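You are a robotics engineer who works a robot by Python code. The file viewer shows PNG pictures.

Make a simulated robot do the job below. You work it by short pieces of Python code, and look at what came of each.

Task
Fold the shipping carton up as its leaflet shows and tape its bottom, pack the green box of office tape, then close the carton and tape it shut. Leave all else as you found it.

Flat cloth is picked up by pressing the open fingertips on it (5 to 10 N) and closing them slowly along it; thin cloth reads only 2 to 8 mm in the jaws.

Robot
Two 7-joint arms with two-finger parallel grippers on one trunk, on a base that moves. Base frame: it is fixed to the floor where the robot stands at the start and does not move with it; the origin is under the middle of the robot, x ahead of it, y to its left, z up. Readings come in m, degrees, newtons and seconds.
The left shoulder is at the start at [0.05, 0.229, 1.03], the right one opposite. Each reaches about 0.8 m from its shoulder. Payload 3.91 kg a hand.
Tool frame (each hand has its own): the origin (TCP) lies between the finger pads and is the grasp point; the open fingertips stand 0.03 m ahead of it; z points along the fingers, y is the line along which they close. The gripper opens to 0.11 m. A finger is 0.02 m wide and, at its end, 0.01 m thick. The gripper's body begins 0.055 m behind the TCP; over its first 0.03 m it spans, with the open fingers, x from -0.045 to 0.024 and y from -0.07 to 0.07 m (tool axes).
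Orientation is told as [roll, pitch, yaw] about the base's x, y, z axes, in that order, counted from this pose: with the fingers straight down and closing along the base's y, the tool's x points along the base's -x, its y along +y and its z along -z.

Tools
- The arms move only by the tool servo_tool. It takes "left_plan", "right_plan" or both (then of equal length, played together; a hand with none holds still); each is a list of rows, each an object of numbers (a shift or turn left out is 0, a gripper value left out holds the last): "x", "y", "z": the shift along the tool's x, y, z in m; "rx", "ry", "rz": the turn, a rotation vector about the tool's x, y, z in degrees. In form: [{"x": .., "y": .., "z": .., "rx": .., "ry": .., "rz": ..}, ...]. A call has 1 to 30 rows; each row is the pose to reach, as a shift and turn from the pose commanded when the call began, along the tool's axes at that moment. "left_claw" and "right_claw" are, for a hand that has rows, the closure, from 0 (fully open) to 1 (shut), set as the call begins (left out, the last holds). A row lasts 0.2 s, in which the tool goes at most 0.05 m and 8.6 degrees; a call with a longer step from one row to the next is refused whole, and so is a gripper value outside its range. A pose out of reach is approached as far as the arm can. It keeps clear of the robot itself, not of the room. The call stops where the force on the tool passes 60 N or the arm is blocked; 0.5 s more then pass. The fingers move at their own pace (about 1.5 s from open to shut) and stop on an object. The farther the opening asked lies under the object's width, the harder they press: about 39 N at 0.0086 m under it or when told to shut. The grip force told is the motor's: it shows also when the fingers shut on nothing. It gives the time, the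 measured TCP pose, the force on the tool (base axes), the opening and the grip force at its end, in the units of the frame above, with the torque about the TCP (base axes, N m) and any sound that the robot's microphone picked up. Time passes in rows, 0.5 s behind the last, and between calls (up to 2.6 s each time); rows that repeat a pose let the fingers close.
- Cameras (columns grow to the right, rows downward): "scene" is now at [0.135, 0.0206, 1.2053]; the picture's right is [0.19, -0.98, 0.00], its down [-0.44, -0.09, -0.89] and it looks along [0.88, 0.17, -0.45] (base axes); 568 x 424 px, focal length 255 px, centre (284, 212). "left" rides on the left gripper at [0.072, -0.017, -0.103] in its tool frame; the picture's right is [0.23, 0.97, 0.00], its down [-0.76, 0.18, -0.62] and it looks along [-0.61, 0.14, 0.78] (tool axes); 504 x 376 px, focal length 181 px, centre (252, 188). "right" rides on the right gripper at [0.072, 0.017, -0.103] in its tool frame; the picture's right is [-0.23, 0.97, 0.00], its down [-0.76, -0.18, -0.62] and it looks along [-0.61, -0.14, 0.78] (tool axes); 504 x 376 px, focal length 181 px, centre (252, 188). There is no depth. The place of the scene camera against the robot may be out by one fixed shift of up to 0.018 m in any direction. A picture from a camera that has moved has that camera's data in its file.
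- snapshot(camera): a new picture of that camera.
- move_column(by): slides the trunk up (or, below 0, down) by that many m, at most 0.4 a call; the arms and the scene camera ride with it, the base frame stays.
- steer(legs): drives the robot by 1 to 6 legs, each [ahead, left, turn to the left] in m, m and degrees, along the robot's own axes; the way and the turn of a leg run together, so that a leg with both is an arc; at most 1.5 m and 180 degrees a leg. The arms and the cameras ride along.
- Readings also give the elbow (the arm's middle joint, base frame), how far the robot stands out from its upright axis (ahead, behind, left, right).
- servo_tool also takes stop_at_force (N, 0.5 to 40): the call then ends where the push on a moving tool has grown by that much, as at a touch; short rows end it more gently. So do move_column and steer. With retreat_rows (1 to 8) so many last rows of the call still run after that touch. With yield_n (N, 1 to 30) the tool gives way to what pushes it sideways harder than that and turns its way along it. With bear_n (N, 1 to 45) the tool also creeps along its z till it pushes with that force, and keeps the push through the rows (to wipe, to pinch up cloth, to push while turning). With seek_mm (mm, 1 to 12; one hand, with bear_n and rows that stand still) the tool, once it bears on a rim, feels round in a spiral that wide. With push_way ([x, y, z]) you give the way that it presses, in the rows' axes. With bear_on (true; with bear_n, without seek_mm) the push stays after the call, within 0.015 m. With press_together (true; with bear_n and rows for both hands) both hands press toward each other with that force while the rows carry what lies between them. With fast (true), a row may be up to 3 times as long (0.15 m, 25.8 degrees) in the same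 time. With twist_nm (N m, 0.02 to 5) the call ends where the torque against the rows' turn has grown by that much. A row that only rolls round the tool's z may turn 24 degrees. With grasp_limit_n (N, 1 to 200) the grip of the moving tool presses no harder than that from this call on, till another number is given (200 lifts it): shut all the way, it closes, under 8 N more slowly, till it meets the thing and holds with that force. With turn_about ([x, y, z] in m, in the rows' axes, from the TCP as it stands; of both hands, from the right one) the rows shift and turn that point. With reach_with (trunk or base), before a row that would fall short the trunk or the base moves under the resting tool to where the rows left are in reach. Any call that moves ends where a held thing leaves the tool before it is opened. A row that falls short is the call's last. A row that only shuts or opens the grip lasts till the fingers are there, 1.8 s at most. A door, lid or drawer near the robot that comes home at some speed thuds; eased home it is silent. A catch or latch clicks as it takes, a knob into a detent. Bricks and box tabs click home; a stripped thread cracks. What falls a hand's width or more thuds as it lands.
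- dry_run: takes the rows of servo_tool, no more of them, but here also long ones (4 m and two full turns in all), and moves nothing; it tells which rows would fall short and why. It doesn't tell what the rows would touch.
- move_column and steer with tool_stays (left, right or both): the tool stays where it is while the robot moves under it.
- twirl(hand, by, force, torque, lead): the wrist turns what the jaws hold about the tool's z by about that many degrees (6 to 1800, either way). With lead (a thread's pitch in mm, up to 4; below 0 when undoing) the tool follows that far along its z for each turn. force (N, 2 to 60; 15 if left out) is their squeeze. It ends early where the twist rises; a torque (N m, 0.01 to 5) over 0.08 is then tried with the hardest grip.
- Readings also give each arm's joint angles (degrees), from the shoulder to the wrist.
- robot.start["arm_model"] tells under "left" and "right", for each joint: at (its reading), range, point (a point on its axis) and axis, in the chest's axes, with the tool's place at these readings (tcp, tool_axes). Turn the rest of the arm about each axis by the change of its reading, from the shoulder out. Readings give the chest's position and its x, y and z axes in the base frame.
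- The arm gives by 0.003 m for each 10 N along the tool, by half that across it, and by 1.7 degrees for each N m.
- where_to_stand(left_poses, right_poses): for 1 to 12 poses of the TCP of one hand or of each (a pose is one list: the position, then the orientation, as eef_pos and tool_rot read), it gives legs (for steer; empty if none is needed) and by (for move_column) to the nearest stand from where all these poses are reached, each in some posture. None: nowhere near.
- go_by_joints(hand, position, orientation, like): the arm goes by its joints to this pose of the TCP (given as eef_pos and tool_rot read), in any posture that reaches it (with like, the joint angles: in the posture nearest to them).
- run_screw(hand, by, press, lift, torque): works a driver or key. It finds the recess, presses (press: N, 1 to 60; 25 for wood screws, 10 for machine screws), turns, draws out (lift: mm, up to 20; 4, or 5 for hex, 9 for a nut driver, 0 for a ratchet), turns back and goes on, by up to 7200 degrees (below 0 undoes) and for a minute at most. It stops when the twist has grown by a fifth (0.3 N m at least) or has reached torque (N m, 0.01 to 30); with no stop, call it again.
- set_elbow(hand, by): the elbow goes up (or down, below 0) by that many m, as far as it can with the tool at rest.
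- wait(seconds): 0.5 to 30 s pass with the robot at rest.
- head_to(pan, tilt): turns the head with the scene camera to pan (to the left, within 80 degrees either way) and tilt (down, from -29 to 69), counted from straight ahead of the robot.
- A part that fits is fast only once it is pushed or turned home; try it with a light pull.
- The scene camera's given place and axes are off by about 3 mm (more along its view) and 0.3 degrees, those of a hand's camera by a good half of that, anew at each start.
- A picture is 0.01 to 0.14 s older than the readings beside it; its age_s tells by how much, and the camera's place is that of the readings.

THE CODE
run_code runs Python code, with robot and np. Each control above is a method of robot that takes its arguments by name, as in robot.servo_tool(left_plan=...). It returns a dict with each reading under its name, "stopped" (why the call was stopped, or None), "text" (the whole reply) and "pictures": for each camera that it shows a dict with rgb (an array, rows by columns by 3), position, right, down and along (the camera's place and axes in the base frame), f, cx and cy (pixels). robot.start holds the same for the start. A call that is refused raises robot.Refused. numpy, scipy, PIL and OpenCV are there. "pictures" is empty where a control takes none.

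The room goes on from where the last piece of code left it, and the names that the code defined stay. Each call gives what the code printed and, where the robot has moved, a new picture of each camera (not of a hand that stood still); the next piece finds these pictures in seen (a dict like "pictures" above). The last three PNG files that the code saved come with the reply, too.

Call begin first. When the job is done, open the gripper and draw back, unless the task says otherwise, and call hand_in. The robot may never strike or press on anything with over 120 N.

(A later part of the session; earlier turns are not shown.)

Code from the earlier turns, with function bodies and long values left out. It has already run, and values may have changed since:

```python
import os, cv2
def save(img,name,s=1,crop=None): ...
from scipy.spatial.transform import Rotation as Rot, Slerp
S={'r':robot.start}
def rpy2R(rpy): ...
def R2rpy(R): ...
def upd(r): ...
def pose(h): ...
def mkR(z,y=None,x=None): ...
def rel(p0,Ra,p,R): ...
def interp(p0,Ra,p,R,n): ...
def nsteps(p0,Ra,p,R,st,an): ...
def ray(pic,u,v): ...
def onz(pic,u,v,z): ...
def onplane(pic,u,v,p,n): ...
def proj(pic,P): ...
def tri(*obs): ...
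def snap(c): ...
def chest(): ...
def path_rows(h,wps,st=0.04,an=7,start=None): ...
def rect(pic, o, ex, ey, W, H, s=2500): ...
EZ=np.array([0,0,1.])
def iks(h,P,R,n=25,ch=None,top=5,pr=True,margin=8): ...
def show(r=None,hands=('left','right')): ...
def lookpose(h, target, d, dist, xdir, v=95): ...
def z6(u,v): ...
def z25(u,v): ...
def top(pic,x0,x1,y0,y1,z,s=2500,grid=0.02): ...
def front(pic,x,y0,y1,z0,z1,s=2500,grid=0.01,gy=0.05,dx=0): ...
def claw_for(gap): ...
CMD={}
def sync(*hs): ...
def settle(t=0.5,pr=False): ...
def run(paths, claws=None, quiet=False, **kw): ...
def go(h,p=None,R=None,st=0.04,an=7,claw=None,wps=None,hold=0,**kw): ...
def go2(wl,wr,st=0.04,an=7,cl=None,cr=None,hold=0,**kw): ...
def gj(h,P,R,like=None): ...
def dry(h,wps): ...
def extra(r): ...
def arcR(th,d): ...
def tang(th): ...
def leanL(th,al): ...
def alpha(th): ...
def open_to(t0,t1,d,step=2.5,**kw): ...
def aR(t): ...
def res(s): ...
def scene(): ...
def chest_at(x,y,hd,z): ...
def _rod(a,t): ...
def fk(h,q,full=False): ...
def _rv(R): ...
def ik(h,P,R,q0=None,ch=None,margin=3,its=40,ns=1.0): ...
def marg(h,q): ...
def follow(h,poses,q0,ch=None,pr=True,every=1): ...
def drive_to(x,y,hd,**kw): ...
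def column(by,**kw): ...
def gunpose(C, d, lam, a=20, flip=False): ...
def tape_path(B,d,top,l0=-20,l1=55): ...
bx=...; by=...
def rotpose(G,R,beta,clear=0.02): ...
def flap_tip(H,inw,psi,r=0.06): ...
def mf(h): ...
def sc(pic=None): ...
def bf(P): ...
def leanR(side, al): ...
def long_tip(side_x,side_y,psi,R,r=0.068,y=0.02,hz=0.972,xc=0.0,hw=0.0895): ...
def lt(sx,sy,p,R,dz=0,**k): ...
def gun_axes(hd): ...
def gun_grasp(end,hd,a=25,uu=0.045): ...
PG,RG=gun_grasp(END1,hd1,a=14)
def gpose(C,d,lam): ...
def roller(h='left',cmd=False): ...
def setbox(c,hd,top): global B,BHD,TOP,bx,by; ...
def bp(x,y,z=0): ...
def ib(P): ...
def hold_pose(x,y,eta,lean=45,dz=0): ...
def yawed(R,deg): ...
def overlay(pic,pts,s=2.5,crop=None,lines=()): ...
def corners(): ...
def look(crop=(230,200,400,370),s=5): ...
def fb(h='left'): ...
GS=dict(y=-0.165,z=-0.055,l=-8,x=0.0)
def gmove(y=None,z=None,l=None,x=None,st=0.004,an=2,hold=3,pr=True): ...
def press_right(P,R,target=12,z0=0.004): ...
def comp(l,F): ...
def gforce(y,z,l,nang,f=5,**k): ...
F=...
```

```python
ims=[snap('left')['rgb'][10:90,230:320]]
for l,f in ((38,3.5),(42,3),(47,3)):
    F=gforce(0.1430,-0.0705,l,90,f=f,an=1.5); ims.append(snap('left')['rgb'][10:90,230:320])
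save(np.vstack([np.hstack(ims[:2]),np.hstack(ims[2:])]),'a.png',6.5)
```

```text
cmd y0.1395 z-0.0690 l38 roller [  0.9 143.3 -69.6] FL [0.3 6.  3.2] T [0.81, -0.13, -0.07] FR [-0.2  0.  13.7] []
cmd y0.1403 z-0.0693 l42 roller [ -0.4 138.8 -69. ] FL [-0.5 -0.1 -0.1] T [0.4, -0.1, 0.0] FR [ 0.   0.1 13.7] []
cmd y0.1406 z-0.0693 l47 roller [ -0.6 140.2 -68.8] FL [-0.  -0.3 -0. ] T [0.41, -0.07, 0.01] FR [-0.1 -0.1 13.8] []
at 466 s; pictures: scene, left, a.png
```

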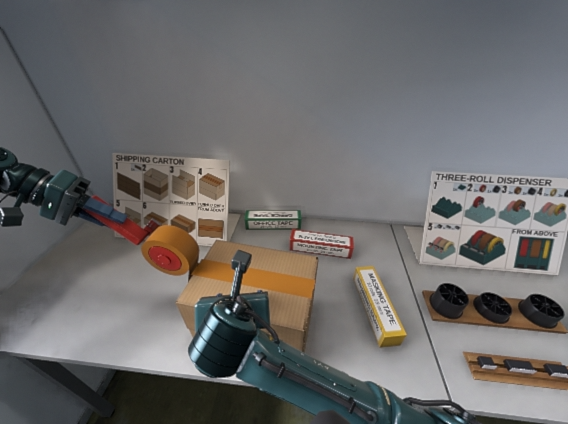

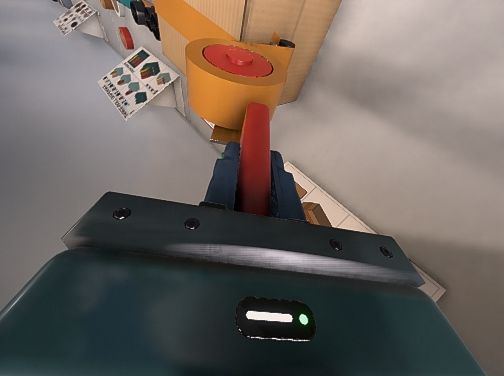

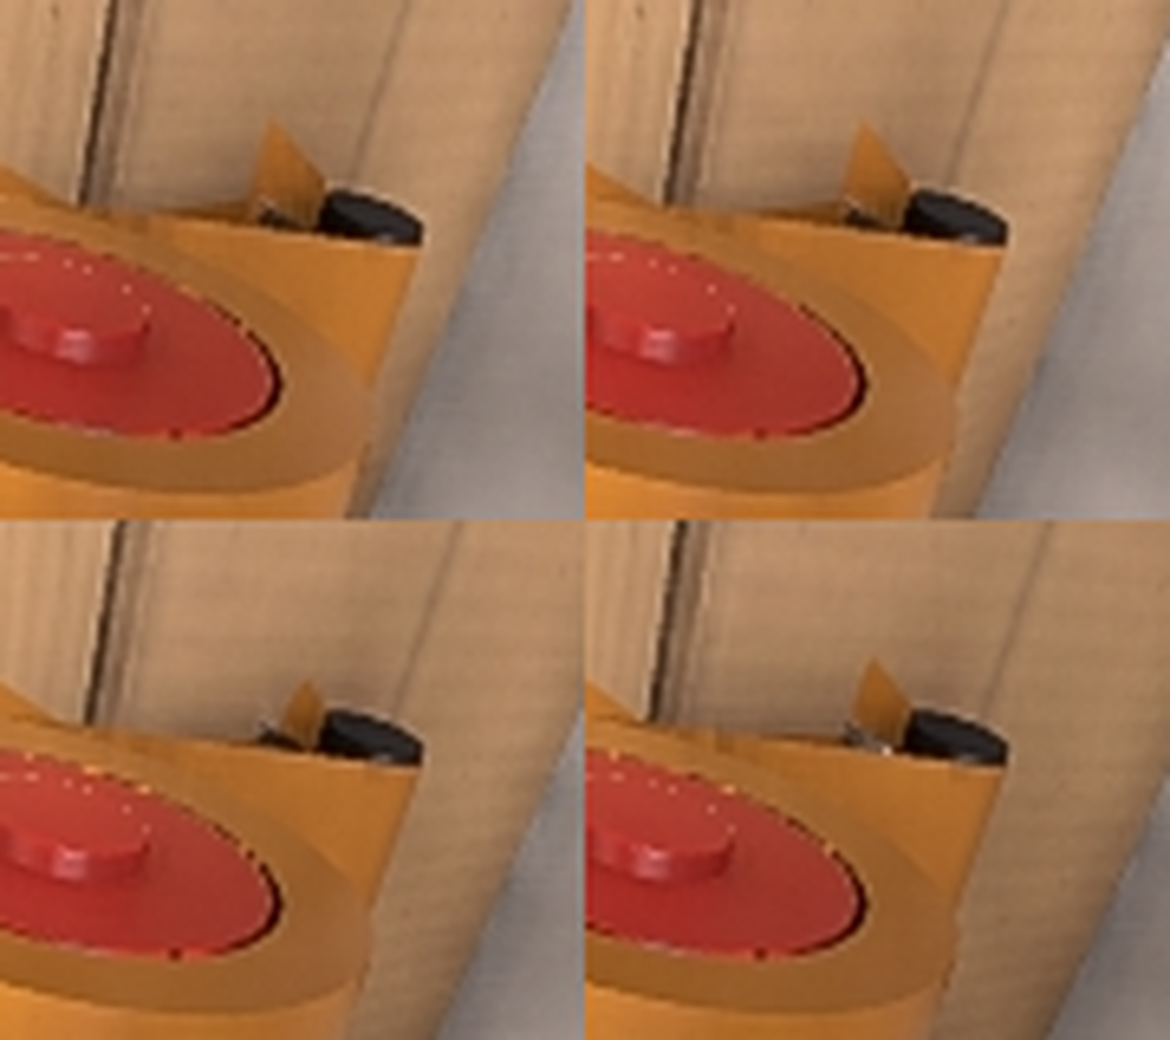

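```python
C0=dict(CMD)
x0,y0,h0=S['r']['robot x, y, heading']
t=np.array([x0,y0,0])+0.33*by-0.03*bx
drive_to(t[0],t[1],BHD,tool_stays='both')
r=upd(robot.head_to(pan=0,tilt=42)); show()
print(ib(roller()), pose('right')[0]-C0['right'][0],pose('left')[0]-C0['left'][0])
p=scene(); u,v=proj(p,roller()); save(p,'a.png',8,(int(u)-60,int(v)-80,int(u)+60,int(v)+40))
```

```text
base [0.3428, 0.4801, -11.1] [0.3433, 0.4782, 1.277] None []
t 474.9 stopped: None []
  left [0.8425, 0.5059, 1.092] [-47.8, -9.8, -0.6] F [-1.0, 0.0, -4.3] T [0.43, -0.06, 0.08] gap 0.022 gf 38.7 q [76, 56, -83, 107, 103, -43, 47] elb [0.6619, 0.8995, 1.2324]
  right [0.7119, 0.222, 1.0011] [0.0, 46.4, -173.0] F [0.0, 0.3, 2.7] T [-0.02, -0.03, 0.0] gap 0.0682 gf 0.0 q [24, 58, -52, 134, 18, -63, -127] elb [0.3791, -0.0236, 1.1216]
[-0.0015  0.1467 -0.0711] [0.0008 0.0066 0.0077] [-0.0026  0.0067 -0.0017]
at 475 s; pictures: scene, right, left, a.png
```

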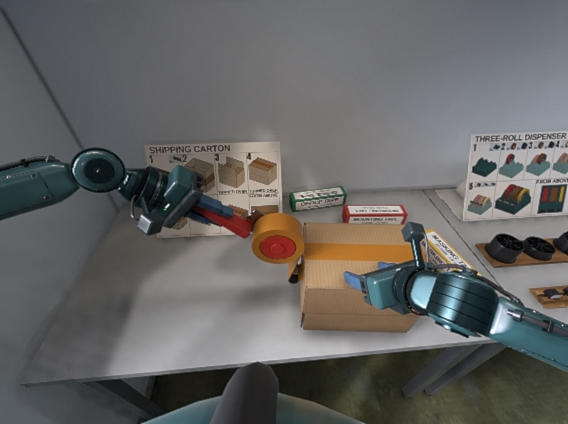

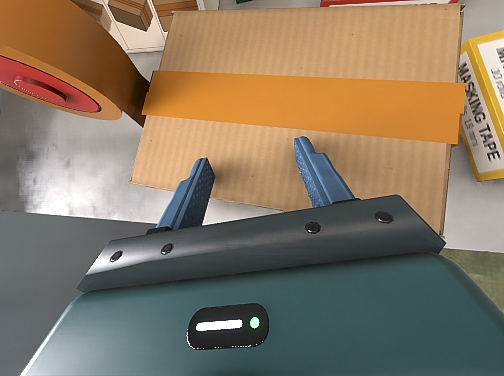

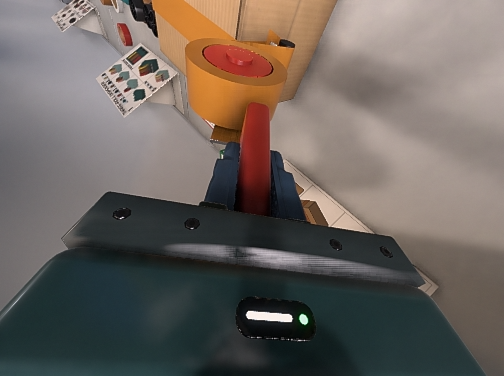

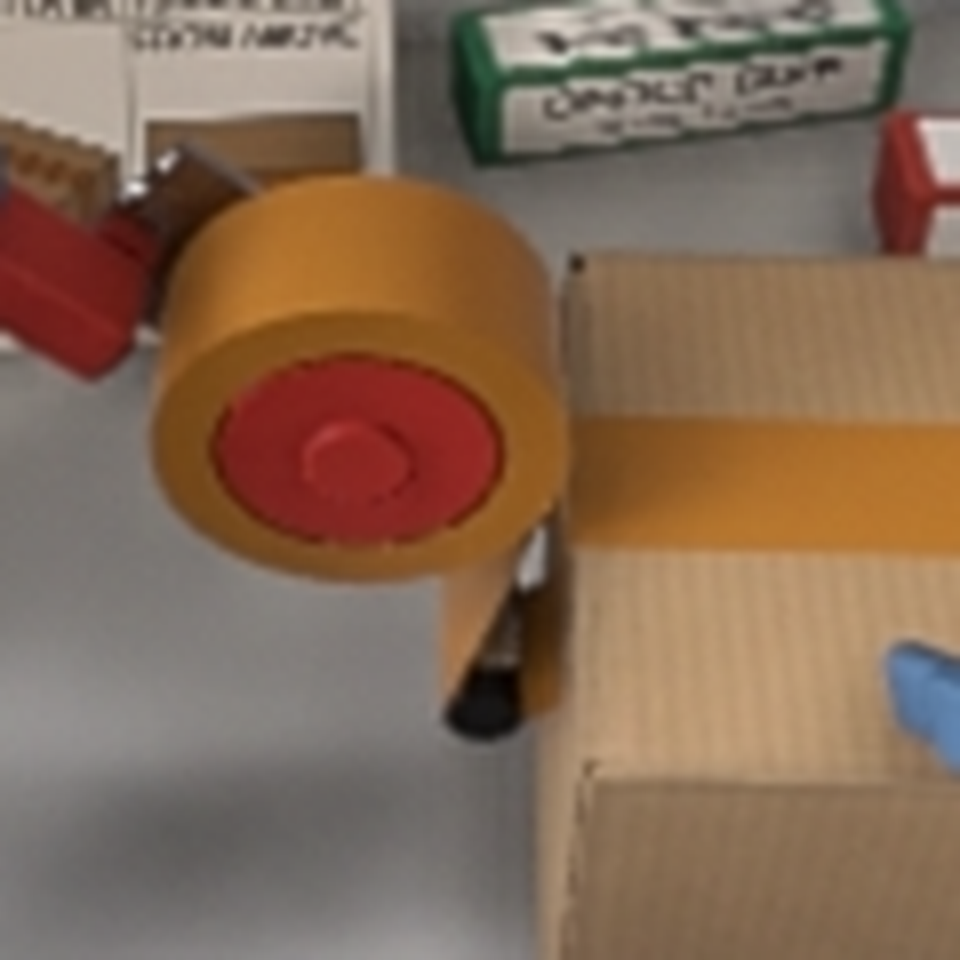

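```python
def profile(p,x=-0.025,y0=0.08,y1=0.26,z0=-0.12,z1=0.12,s=4000):
    im=rect(p,bp(x,y1,z1),-by,-EZ,y1-y0,z1-z0,s).copy()
    for z in np.arange(np.ceil(z0/0.02)*0.02,z1,0.02):
        v=int((z1-z)*s); cv2.putText(im,'%.2f'%z,(2,v+4),0,0.4,(0,255,255),1)
        for y in np.arange(np.ceil(y0/0.02)*0.02,y1,0.02): cv2.circle(im,(int((y1-y)*s),v),1,(0,255,255),-1)
    for y in np.arange(np.ceil(y0/0.02)*0.02,y1,0.02): cv2.putText(im,'%.2f'%y,(int((y1-y)*s)-14,12),0,0.4,(0,255,255),1)
    return im
print(ib(p['position']))
save(profile(p),'a.png')
```

```text
[-0.3628  0.1671  0.4493]
at 475 s; pictures: a.png
```

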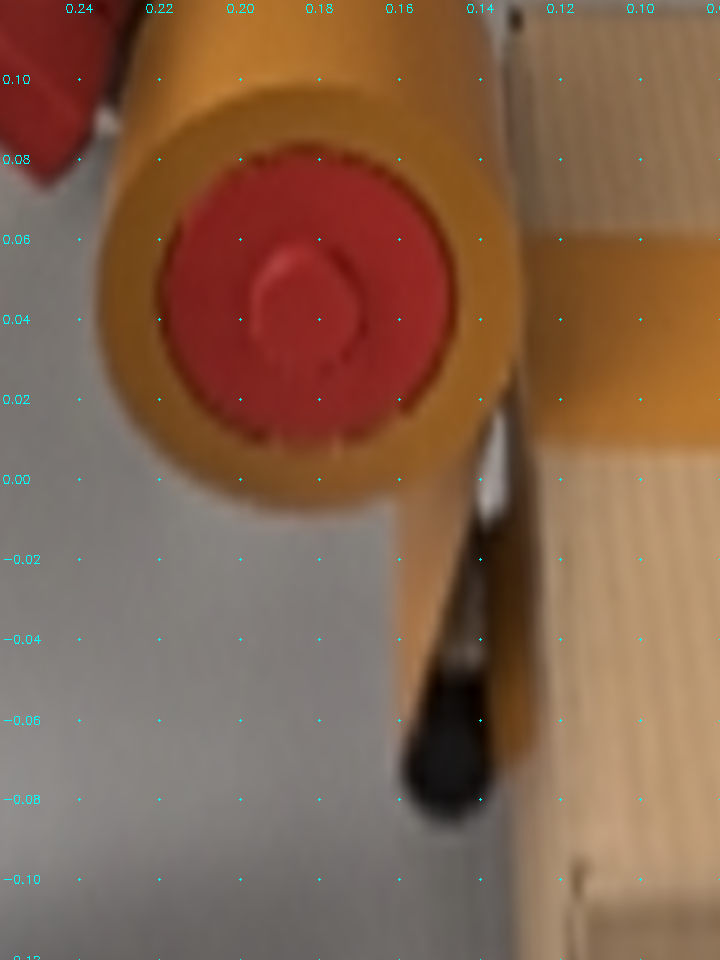

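```python
sR=seen['right']
print([np.round(ib(onz(sR,u,v,TOP)),4) for u,v in ((130,182),(173,11),(463,5),(143,115),(153,71),(457,144),(464,84))])
pr_,Rr_=CMD['right']
press_right(pr_,Rr_,target=16,z0=-0.002)
GS.update(y=ib(roller(cmd=True))[1],z=ib(roller(cmd=True))[2],l=47,lp=47,x=0.0)
F=gmove(l=50,y=0.143,z=-0.069,st=0.002)
for i in range(10):
    F=gmove(y=GS['y']-0.002,st=0.002)
    if F[1]>3: break
save(profile(scene(),y0=0.10,y1=0.22,z0=-0.1,z1=0.02,s=6000),'a.png')
```

```text
[array([-0.0896,  0.1234,  0.    ]), array([0.0937, 0.1192, 0.    ]), array([ 0.0892, -0.137 ,  0.    ]), array([-0.022 ,  0.1262,  0.    ]), array([0.0254, 0.1264, 0.    ]), array([-0.0245, -0.1386,  0.    ]), array([ 0.0225, -0.1407,  0.    ])]
right press -0.01 [ 0.16 -0.32 18.33] [-0.0574  0.08   -0.31  ]
cmd y0.1430 z-0.0690 l50 roller [ -1.3 143.1 -68.1] FL [-0.3 -0.3 -0.2] T [0.48, -0.07, 0.04] FR [ 0.1 -0.2 18.6] []
cmd y0.1410 z-0.0690 l50 roller [ -1.8 141.3 -67.5] FL [ 0.5 -0.  -0.4] T [0.46, -0.06, 0.03] FR [ 0.3 -0.1 18.5] []
cmd y0.1390 z-0.0690 l50 roller [ -1.5 139.3 -67.3] FL [ 0.4 -0.4  0. ] T [0.45, -0.06, 0.03] FR [ 0.1 -0.  18.4] []
cmd y0.1370 z-0.0690 l50 roller [ -2.7 138.5 -67.3] FL [ 0.1  0.2 -0.2] T [0.55, -0.11, 0.03] FR [ 0.5 -0.6 18.5] []
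cmd y0.1350 z-0.0690 l50 roller [ -2.3 138.1 -69.3] FL [-0.   1.5 -0.1] T [0.82, -0.17, -0.04] FR [ 0.1 -0.2 18.4] []
cmd y0.1330 z-0.0690 l50 roller [ -0.6 137.1 -70.9] FL [0.7 3.3 0.4] T [1.03, -0.23, -0.01] FR [ 0.1 -0.4 18.2] []
at 486 s; pictures: scene, left, a.png
```

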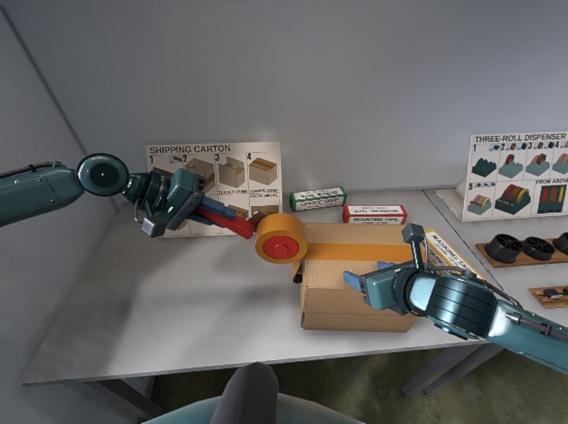

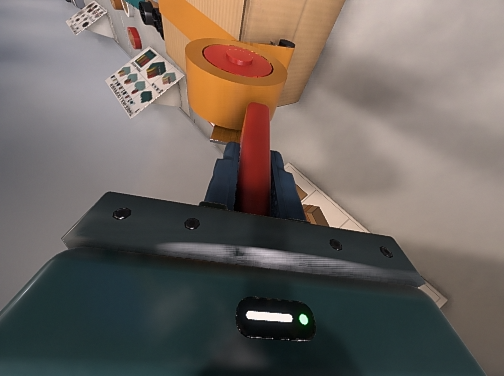

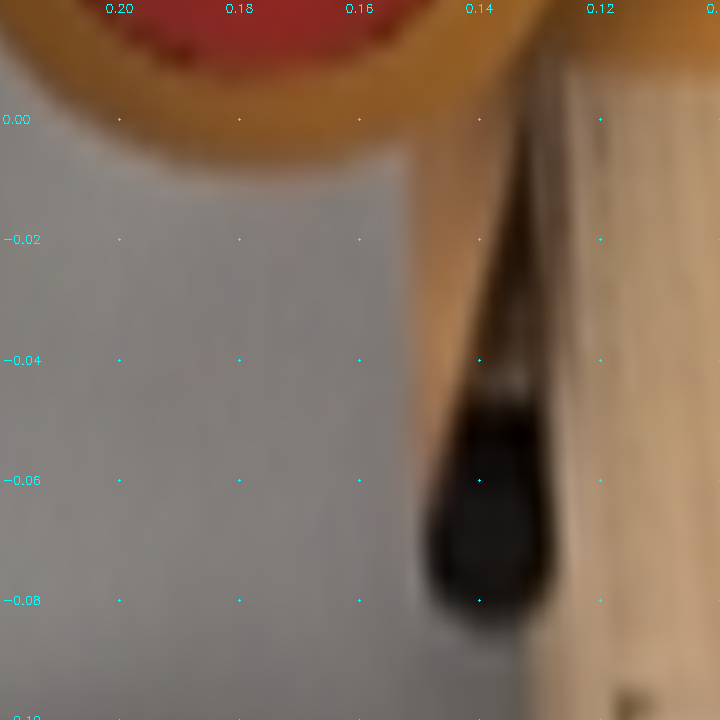

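```python
F=gmove(z=-0.058,st=0.002)
F=gmove(z=-0.050,st=0.002)
ims=[snap('left')['rgb'][10:90,230:320]]
for l in (44,40,37,34):
    F=gforce(0.1375,-0.053,l,90,f=4,an=1.5); ims.append(snap('left')['rgb'][10:90,230:320])
    if np.linalg.norm(F)>9 or any('heard' in e and 'rip' not in e for e in extra(S['r'])): break
while len(ims)<6: ims.append(ims[0]*0)
save(np.vstack([np.hstack(ims[:3]),np.hstack(ims[3:])]),'b.png',4.5)
save(profile(scene(),y0=0.10,y1=0.22,z0=-0.1,z1=0.02,s=6000),'a.png')
```

```text
cmd y0.1330 z-0.0580 l50 roller [ -1.  137.  -60.1] FL [ 0.   2.9 -0.4] T [1.07, -0.26, -0.03] FR [-0.2 -0.1 18.2] []
cmd y0.1330 z-0.0500 l50 roller [ -1.  138.  -52.8] FL [ 0.1  2.8 -0.5] T [1.06, -0.2, 0.0] FR [-0.1 -0.4 18. ] []
cmd y0.1339 z-0.0512 l44 roller [ -1.1 136.5 -51.5] FL [ 0.6  2.5 -0.3] T [0.93, -0.22, -0.01] FR [-0.  -0.1 17.9] []
cmd y0.1336 z-0.0511 l40 roller [  0.1 138.7 -51.8] FL [0.4 3.8 0.3] T [1.07, -0.27, -0.06] FR [-0.2 -0.2 18.6] ['heard: snap']
at 492 s; pictures: scene, left, b.png, a.png
```

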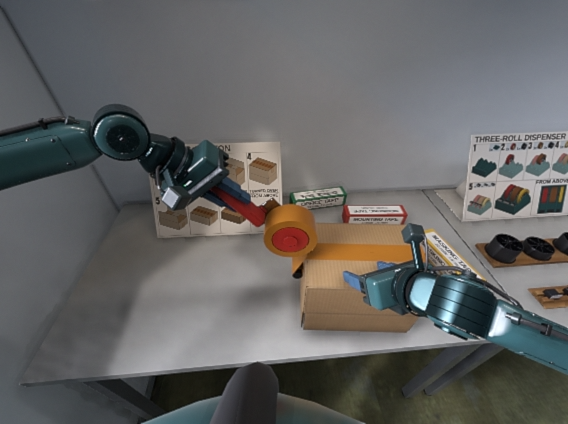

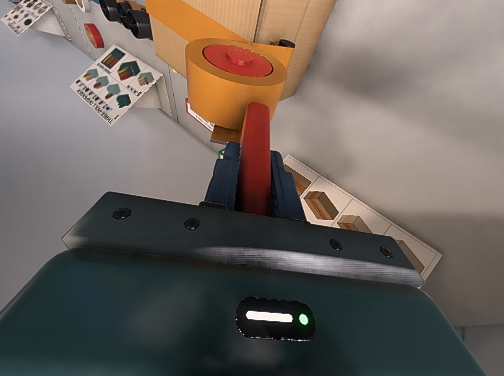

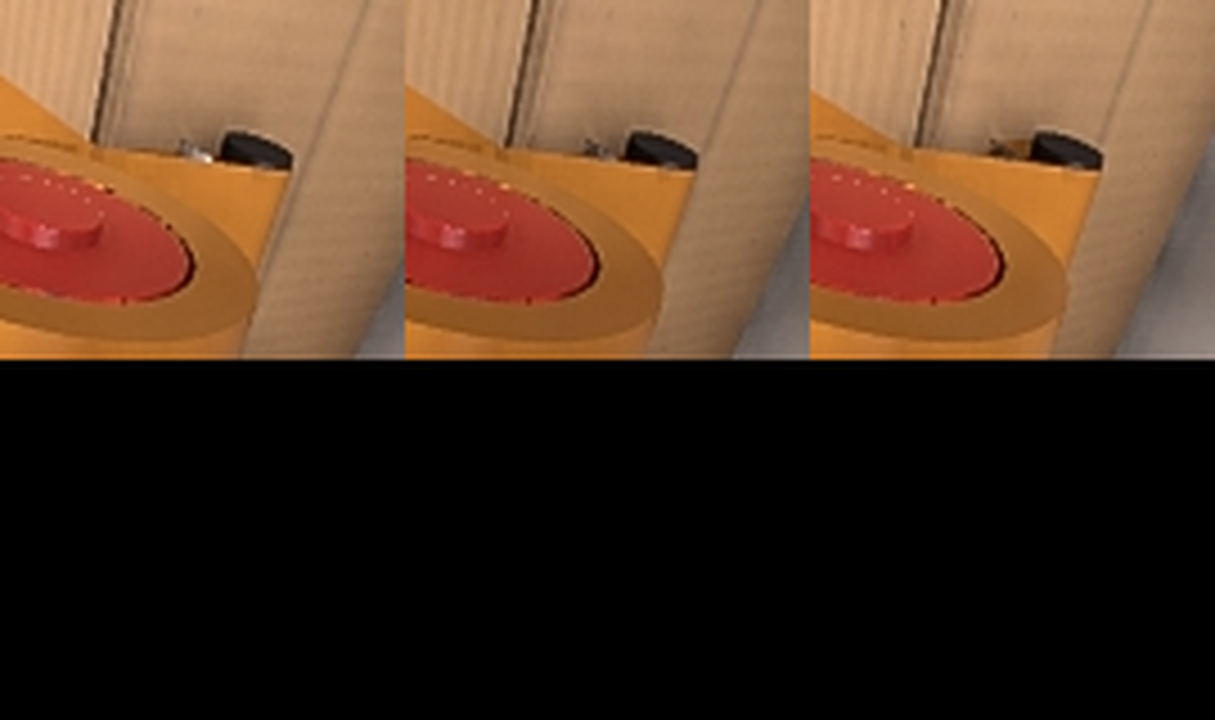

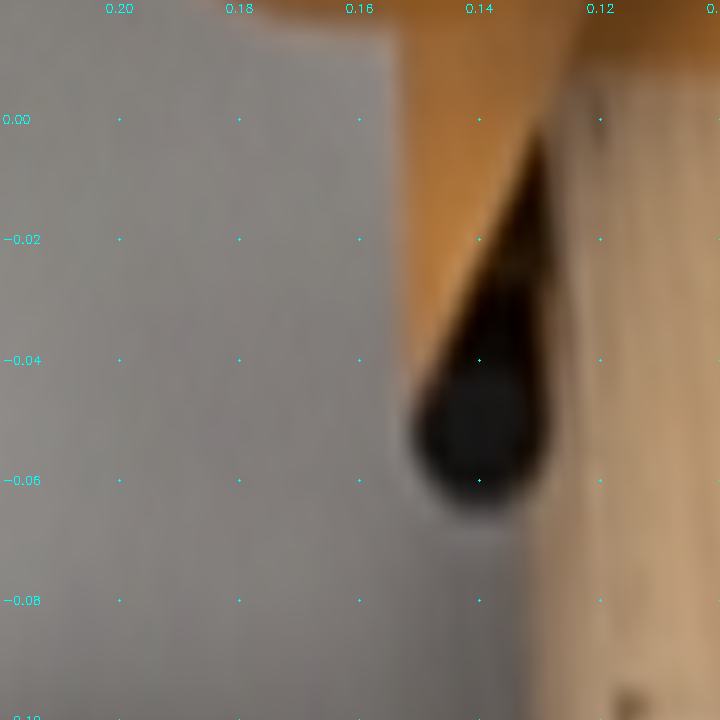

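```python
F=gmove(y=0.150,st=0.004)
F=gmove(y=0.19,z=-0.03,st=0.008)
F=gmove(y=0.22,z=0.02,l=30,st=0.01)
save(snap('left'),'b.png',5,(120,0,360,150))
p=scene(); u,v=proj(p,bp(0,0.15,0)); save(p,'a.png',7,(int(u)-70,int(v)-60,int(u)+70,int(v)+70))
```

```text
cmd y0.1500 z-0.0511 l40 roller [ -0.5 150.5 -50.9] FL [ 0.  -0.3  0. ] T [0.38, -0.04, -0.01] FR [-0.3 -0.1 18.2] []
cmd y0.1900 z-0.0300 l40 roller [ -1.  190.4 -28.6] FL [-0.   0.1 -0.3] T [0.42, -0.02, 0.02] FR [ 0.2  0.  18.1] []
cmd y0.2200 z0.0200 l30 roller [ -1.3 219.7  20.8] FL [ 0.1 -0.1  0.1] T [0.33, -0.03, 0.0] FR [-0.3  0.1 18.5] []
at 498 s; pictures: scene, left, b.png, a.png
```

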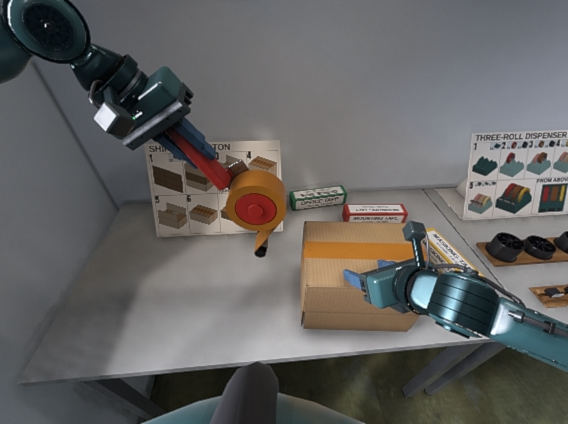

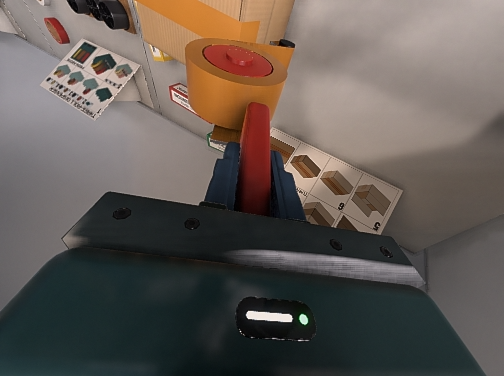

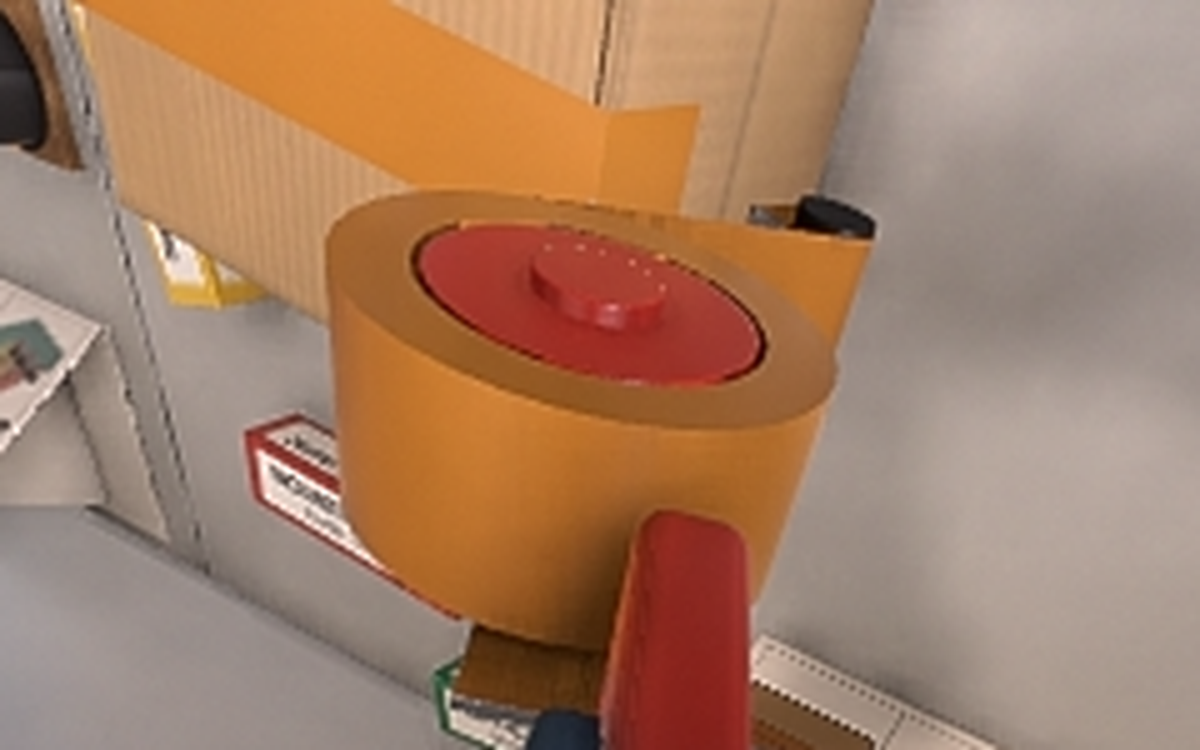

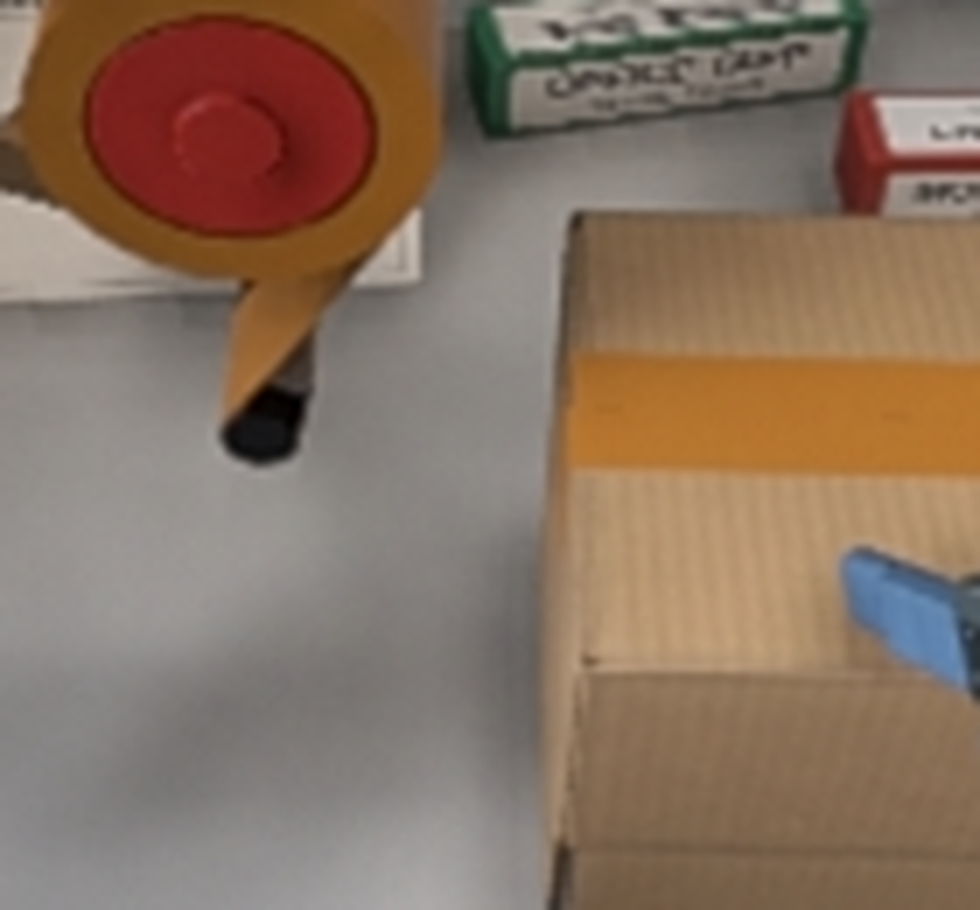

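```python
sL=seen['left']; print('left tail end',ib(onplane(sL,259.6,21,bp(0,0.125),by)))
r=go('right',CMD['right'][0]+[0,0,0.05],st=0.008,quiet=True)
r=go('left',*gpose(bp(0,0.30,0.05),by,0),st=0.02,an=5,quiet=True)
r=go('right',CMD['right'][0]+[0.02,-0.1,0.08],st=0.03,quiet=True)
drive_to(0.30,0.25,-7,tool_stays='left')
show()
P,R=lookpose('right',bp(0,-0.14,-0.03),by*1.0+0.35*bx-0.7*EZ,0.27,EZ,v=75); print(P,R2rpy(R))
dry('right',[(P+[0,0,0.1],R),(P,R)])
```

```text
left tail end [-0.021   0.125  -0.0673]
base [0.301, 0.2455, -7.2] [0.3001, 0.2485, 1.273] None []
t 509.0 stopped: None ['left_mean force: [0.5, 0.22, -4.11]', 'right_mean force: [-0.35, 0.19, 0.03]']
  left [0.8399, 0.4678, 1.2701] [0.1, -14.3, -11.8] F [0.0, -0.1, -4.0] T [0.11, -0.02, 0.0] gap 0.022 gf 38.7 q [113, 53, -89, 92, 97, -97, 35] elb [0.5937, 0.6788, 1.353]
  right [0.7144, -0.0794, 1.1221] [-0.1, 46.3, -169.3] F [-0.2, -0.4, 0.0] T [-0.01, 0.0, -0.01] gap 0.0682 gf 0.0 q [39, 78, -39, 132, 57, -58, -143] elb [0.3424, -0.2908, 1.221]
[ 0.6593 -0.0665  0.9824] [   1.3559   63.1691 -120.99  ]
every row is in reach
at 509 s; pictures: scene, right, left
```

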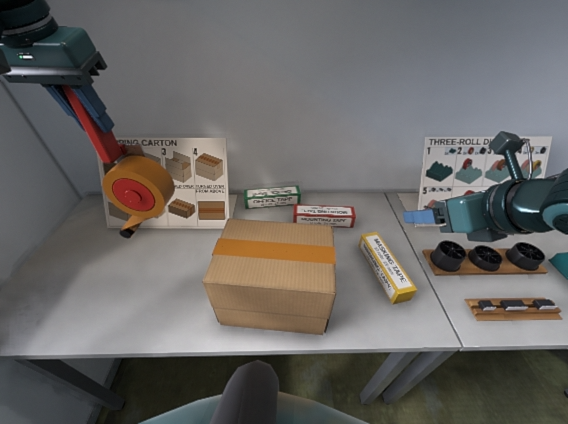

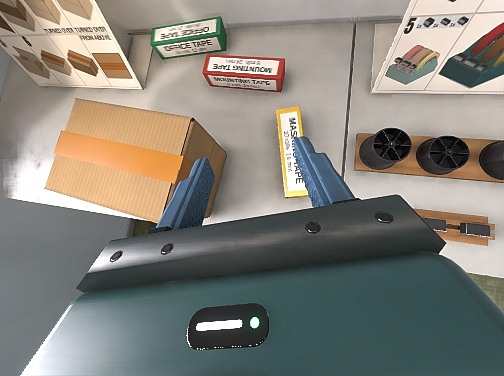

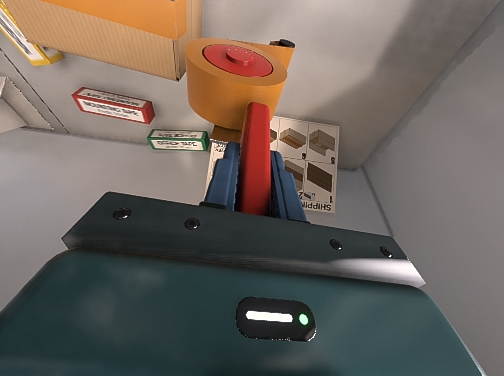

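```python
r=go('right',wps=[(P+[0,0,0.1],R),(P,R)],hold=2,quiet=True)
e1=snap('right'); save(e1,'a.png',4,(100,0,400,180))
wps=[(np.array([0.78,0.58,1.20]),rpy2R([0,0,270])),(np.array([0.78,0.58,1.19]),rpy2R([0,5,190])),(np.array([0.78,0.60,1.12]),rpy2R([0,40,180])),(PG+[0.03,0,0.15],RG),(PG+[0,0,0.03],RG)]
dry('left',wps)
r=go('left',wps=wps,st=0.03,an=6,hold=3)
```

```text
every row is in reach
t 524.3 stopped: None ['left_mean force: [0.13, 0.14, -4.43]', 'right_mean force: [0.07, -0.02, -0.04]']
  left [0.7468, 0.6149, 0.8419] [0.3, 75.5, -177.0] F [0.4, 0.3, -3.5] T [-0.1, 0.5, 0.01] gap 0.022 gf 38.9 q [48, 63, -123, 93, -54, -72, -28] elb [0.5186, 0.7258, 1.1634]
   off cmd left [-2.2  0.8 -1.1]
at 524 s; pictures: scene, right, left, a.png
```

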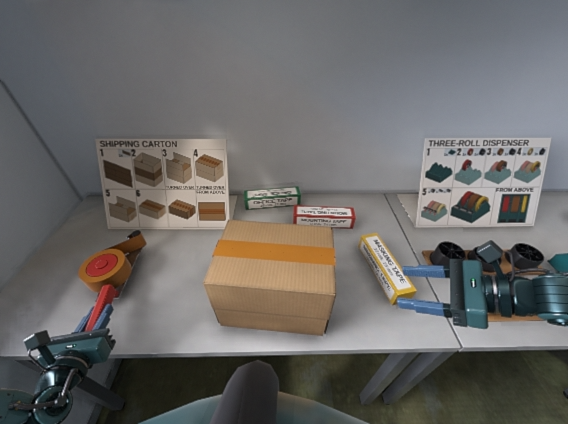

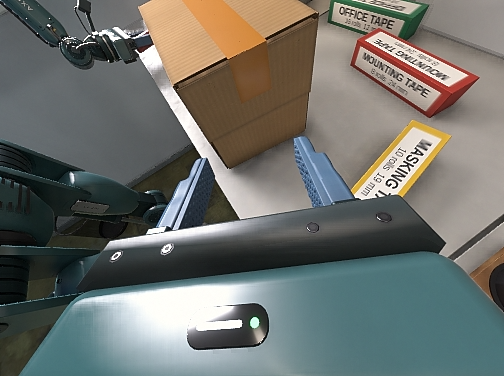

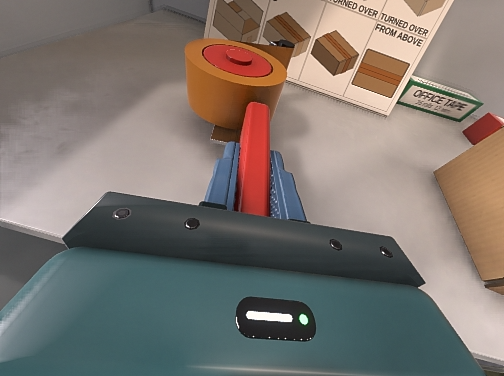

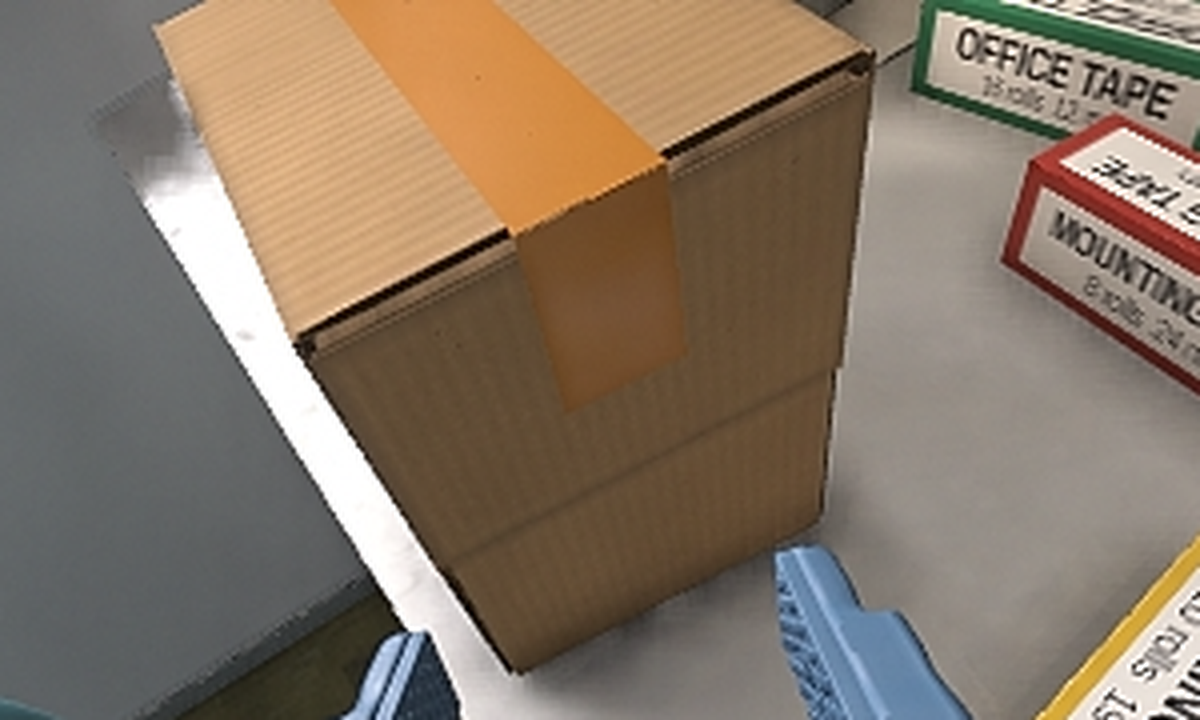

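```python
def set_down(h,P,R,z_from=0.008,z_to=-0.008,thr=-0.8):
    go(h,P+[0,0,z_from],R,st=0.005,hold=3,quiet=True); dz=z_from
    while dz>z_to and mf(h)[2]<thr:
        dz-=0.002; go(h,P+[0,0,dz],R,st=0.002,hold=4,quiet=True); print(round(dz,3),mf(h),S['r'][h+'_torque'],pose(h)[0])
    return mf(h)[2]>=thr
ok=set_down('left',PG,RG)
print(ok)
if ok:
    r=go('left',claw=claw_for(0.05),hold=4)
    r=go('left',CMD['left'][0]-0.085*RG[:,2]+[0,0,0.01],st=0.01,hold=1)
```

```text
0.006 [ 0.07  0.2  -4.12] [-0.12, 0.53, -0.01] [0.7466 0.6142 0.8195]
0.004 [ 0.07 -0.4  -3.97] [-0.1, 0.54, -0.01] [0.7472 0.613  0.8175]
0.002 [ 0.22 -0.01 -4.29] [-0.13, 0.54, -0.02] [0.7475 0.6148 0.8148]
0.0 [-0.05  0.01 -4.37] [-0.1, 0.54, -0.01] [0.7462 0.6145 0.8138]
-0.002 [ 0.15  0.4  -2.81] [-0.08, 0.46, 0.02] [0.7475 0.6147 0.8135]
-0.004 [-0.61  0.5   2.4 ] [-0.09, 0.11, 0.02] [0.7463 0.6149 0.8129]
True
t 537.8 stopped: None ['left_mean force: [0.08, -0.05, -0.35]', 'right_mean force: [-0.06, -0.09, -0.06]']
  left [0.7463, 0.6137, 0.81] [0.6, 76.3, -176.6] F [0.7, -0.7, -0.8] T [0.02, -0.01, 0.0] gap 0.05 gf 0.1 q [43, 57, -122, 84, -54, -73, -24] elb [0.5231, 0.7038, 1.1352]
   off cmd left [-2.7 -0.4  1. ]
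t 540.0 stopped: None []
  left [0.6657, 0.6105, 0.8403] [0.3, 75.9, -177.0] F [0.0, 0.1, -0.7] T [-0.02, 0.03, 0.02] gap 0.05 gf 0.1 q [37, 66, -121, 100, -60, -82, -30] elb [0.4897, 0.7348, 1.1573]
at 540 s; pictures: scene, left
```

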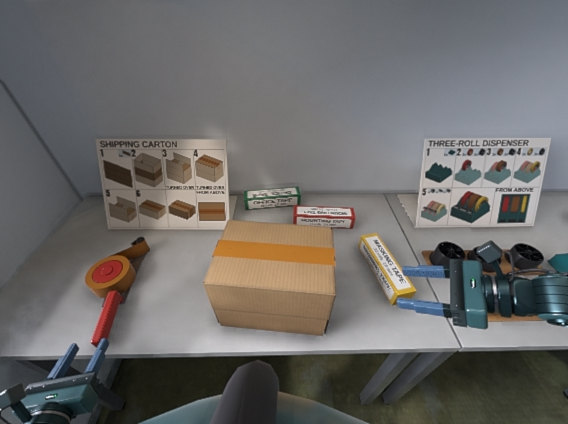

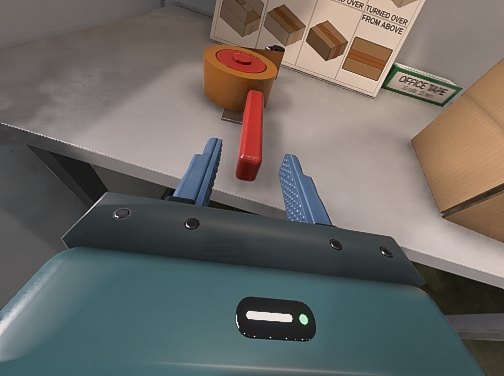

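```python
sS=sc(); save(sS,'a.png',6,(190,205,350,345))
print([np.round(ib(onz(sS,u,v,TOP)),4) for u,v in ((204,280),(336,289),(226.5,221.5),(333.5,225))])
def sq_pose(side,beta,d=0.0,z=-0.052,yaw=35,lift=0.0,dx=0.0):
    a=np.radians(yaw); R=mkR(np.cos(a)*bx-side*np.sin(a)*by,x=side*by)
    Q=side*by*(0.133-d)            # inner edge of the tips, from the hold axis
    p=Q-0.03*R[:,2]+0.009*R[:,0]
    Rb=Rot.from_rotvec(by*np.radians(beta)).as_matrix(); b=np.radians(beta)
    c=bp(dx,0,0); c[2]=0.78+0.1425*np.cos(b)+0.091*np.sin(b)+lift
    return c+Rb@p,Rb@R
setbox(bp(0.001,-0.007),BHD-0.4,TOP)
for h,s,q0 in(('left',1,[74,36,-73,108,91,-72,-21]),('right',-1,[75,26,-70,83,92,-77,-37])):
    print(h); follow(h,[sq_pose(s,b,lift=0.015) for b in (90,70,50,30,15,0)]+[sq_pose(s,0,d=-0.06,dx=-0.05)],q0,chest_at(0.30,0.2485,-7.2,1.2))
```

```text
[array([-0.0797,  0.1269,  0.    ]), array([-0.0794, -0.1389,  0.    ]), array([0.0915, 0.1231, 0.    ]), array([ 0.1001, -0.1457,  0.    ])]
left
   [ 55  43 -62  83  97 -74 -66] m41 e0 a0 elb [0.6  0.64 1.07] wr [0.84 0.46 1.06]
   [ 51  53 -57 101  88 -59 -65] m42 e0 a0 elb [0.57 0.68 1.08] wr [0.78 0.47 1.09]
   [ 43  60 -54 113  75 -42 -65] m30 e0 a0 elb [0.54 0.71 1.08] wr [0.73 0.48 1.09]
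   [ 32  63 -52 118  54 -22 -62] m25 e0 a0 elb [0.5  0.72 1.07] wr [0.69 0.49 1.05]
   [ 17  58 -43 116  32  -8 -59] m28 e0 a0 elb [0.48 0.72 1.04] wr [0.68 0.49 1.  ]
   [  6  49 -35 108  18   8 -65] m36 e0 a0 elb [0.45 0.69 0.99] wr [0.67 0.5  0.94]
   [ -8  58 -26 109  20  20 -65] m35 e0 a0 elb [0.4  0.73 1.03] wr [0.63 0.56 0.92]
right
   [ 51  47 -62  96  90 -66 -48] m48 e0 a0 elb [ 0.47 -0.22  1.07] wr [ 0.73 -0.06  1.06]
   [ 49  55 -60 113  74 -55 -42] m31 e0 a0 elb [ 0.44 -0.24  1.08] wr [ 0.67 -0.05  1.09]
   [ 43  59 -58 124  49 -44 -35] m20 e0 a0 elb [ 0.41 -0.26  1.08] wr [ 0.62 -0.04  1.09]
   [ 28  60 -53 128  16 -35 -26] m15 e0 a0 elb [ 0.38 -0.25  1.06] wr [ 0.58 -0.03  1.05]
   [ 12  54 -43 125 -13 -25 -20] m18 e0 a0 elb [ 0.34 -0.23  1.01] wr [ 0.56 -0.03  1.  ]
   [ -6  36 -26 116 -42  -6 -19] m27 e0 a0 elb [ 0.29 -0.16  0.95] wr [ 0.56 -0.03  0.94]
   [-26  33  -7 120 -44   9 -21] m24 e0 a0 elb [ 0.2  -0.14  0.96] wr [ 0.5  -0.07  0.92]
at 540 s; pictures: a.png
```

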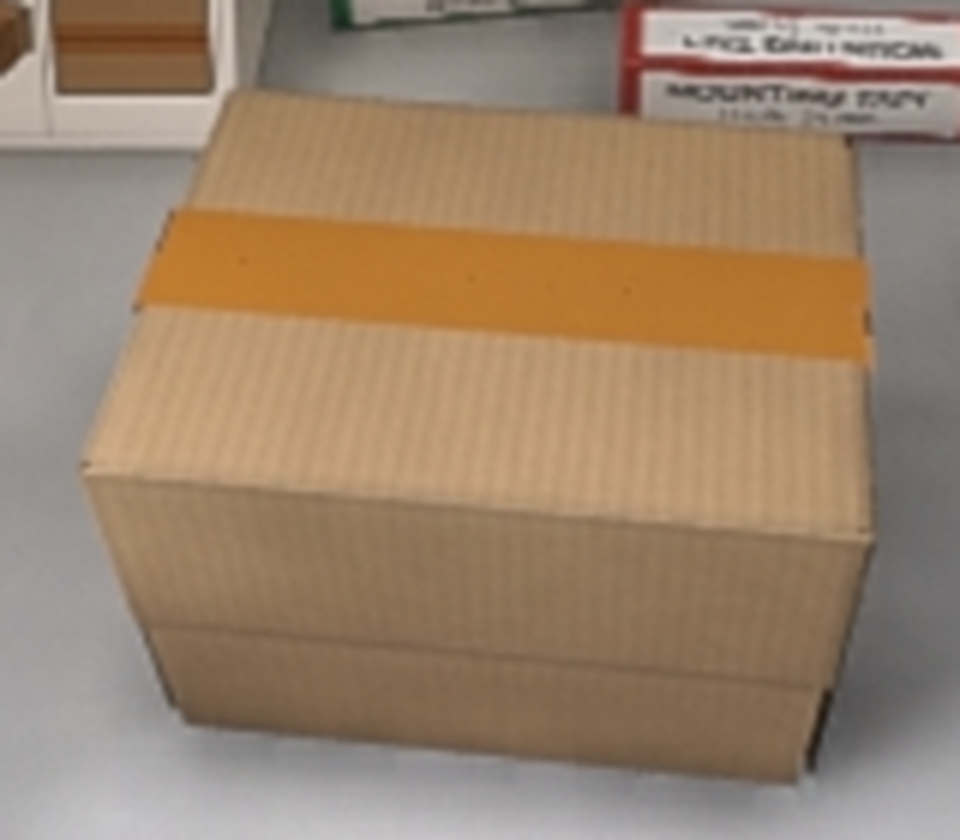

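```python
def sq_pose(side,beta,d=0.0,yaw=35,lift=0.0,dx=0.0,pre=22):
    a=np.radians(yaw); R=Rot.from_rotvec(by*np.radians(pre)).as_matrix()@mkR(np.cos(a)*bx-side*np.sin(a)*by,x=side*by)
    p=side*by*(0.133-d)-0.03*R[:,2]+0.009*R[:,0]
    Rb=Rot.from_rotvec(by*np.radians(beta)).as_matrix(); b=np.radians(beta)
    c=bp(dx,0,0); c[2]=0.78+0.1425*np.cos(b)+0.091*np.sin(b)+lift
    return c+Rb@p,Rb@R
r=go2([(np.array([0.70,0.58,1.06]),rpy2R([0,50,175]))],[(np.array([0.68,-0.08,1.10]),rpy2R([0,45,-150]))],quiet=True)
column(-0.07)
wl=[sq_pose(1,15,d=-0.07,lift=0.05),sq_pose(1,0,d=-0.03)]; wr=[sq_pose(-1,15,d=-0.07,lift=0.05),sq_pose(-1,0,d=-0.03)]
dry('left',wl+[sq_pose(1,b,lift=0.015) for b in (0,30,60,90)]); dry('right',wr+[sq_pose(-1,b,lift=0.015) for b in (0,30,60,90)])
```

```text
chest [0.2994, 0.2487, 1.2079] None []
every row is in reach
right hand would fall short: row 2, 3, 4, 6 (row 2: joint 1, 2 at its end (1 is at the shoulder); short by 0.019 m and 4.0 degrees; another posture of the arm reaches the last pose; with reach_with the robot looks for a place from which the rows are in reach)
at 544 s; pictures: scene, right, left
```

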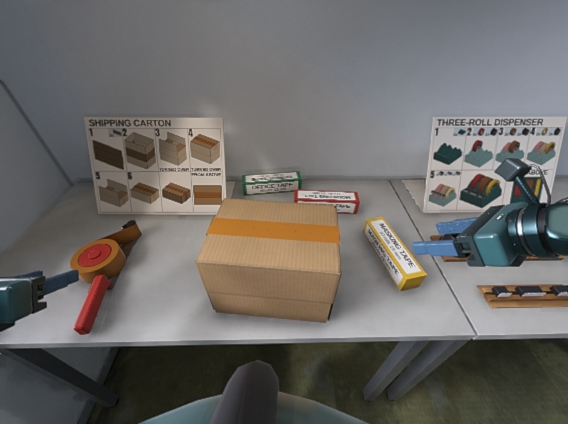

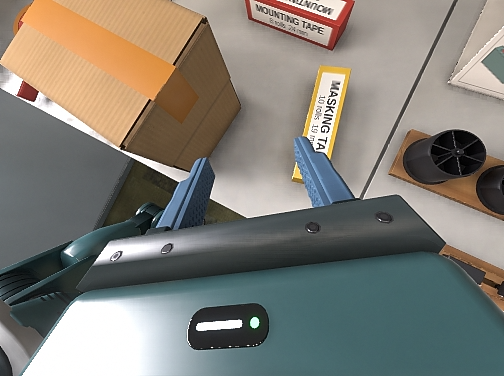

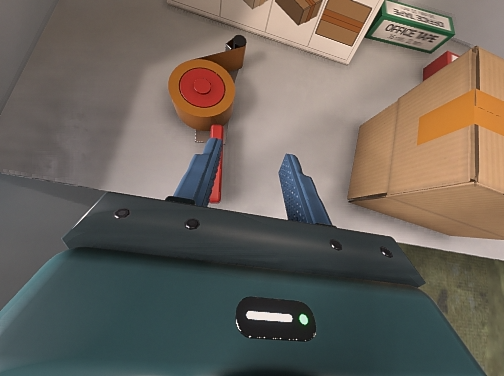

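```python
t=bp(-0.54,0); r=go2([(CMD['left'][0]+[0,0,0.03],CMD['left'][1])],[(CMD['right'][0]+[0,-0.03,0.05],CMD['right'][1])],quiet=True)
drive_to(t[0],t[1],BHD); show()
P,R=sq_pose(-1,20,d=-0.09,lift=0.07); q,e,a_=ik('right',P,R,[43,59,-58,124,49,-44,-35]); print(q,e)
gj('right',P,R,q)
P,R=sq_pose(1,20,d=-0.09,lift=0.07); q,e,a_=ik('left',P,R,[43,59,-58,124,49,-44,-35]); print(q,e)
gj('left',P,R,q)
dry('left',wl[1:]+[sq_pose(1,b,lift=0.015) for b in (0,30,60,90)]); dry('right',wr[1:]+[sq_pose(-1,b,lift=0.015) for b in (0,30,60,90)])
```

```text
base [0.2575, 0.3143, -11.8] [0.2549, 0.3153, 1.2082] None []
t 546.6 stopped: None ['left_mean force: [-0.01, -0.06, -0.32]', 'right_mean force: [0.01, -0.04, -0.38]']
  left [0.6832, 0.6131, 1.0178] [0.3, 50.0, 170.2] F [0.6, 0.2, -1.0] T [0.01, 0.01, -0.03] gap 0.05 gf 0.1 q [55, 110, -80, 144, 24, -37, -105] elb [0.3452, 0.8352, 1.2616]
  right [0.6049, -0.0762, 1.081] [-0.1, 45.1, -154.8] F [-0.1, 0.4, -0.5] T [-0.02, 0.02, -0.01] gap 0.0682 gf 0.1 q [-13, 145, -20, 126, 57, 19, -126] elb [0.295, -0.117, 1.448]
[ 45.1083  67.9645 -49.7256 107.5642  88.1551 -36.7126 -78.9198] 2.830524433501838e-16
t 549.9 stopped: None []
  right [0.7186, -0.0415, 1.0275] [-53.8, -22.6, 105.5] F [1.0, 0.0, -0.6] T [0.02, 0.03, -0.02] gap 0.0682 gf 0.0 q [42, 67, -46, 108, 87, -38, -79] elb [0.2933, -0.215, 1.1177]
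[ 45.9183  66.9341 -50.5491 107.9382  86.1601 -36.88   -76.9489] 1.6653345369377348e-16
t 551.8 stopped: None []
  left [0.8232, 0.4433, 1.0291] [53.6, -22.6, -129.8] F [-0.5, 0.0, 0.1] T [-0.01, 0.03, -0.01] gap 0.05 gf 0.1 q [45, 67, -49, 108, 86, -37, -78] elb [0.5131, 0.78, 1.1205]
every row is in reach
every row is in reach
at 552 s; pictures: scene, right, left
```

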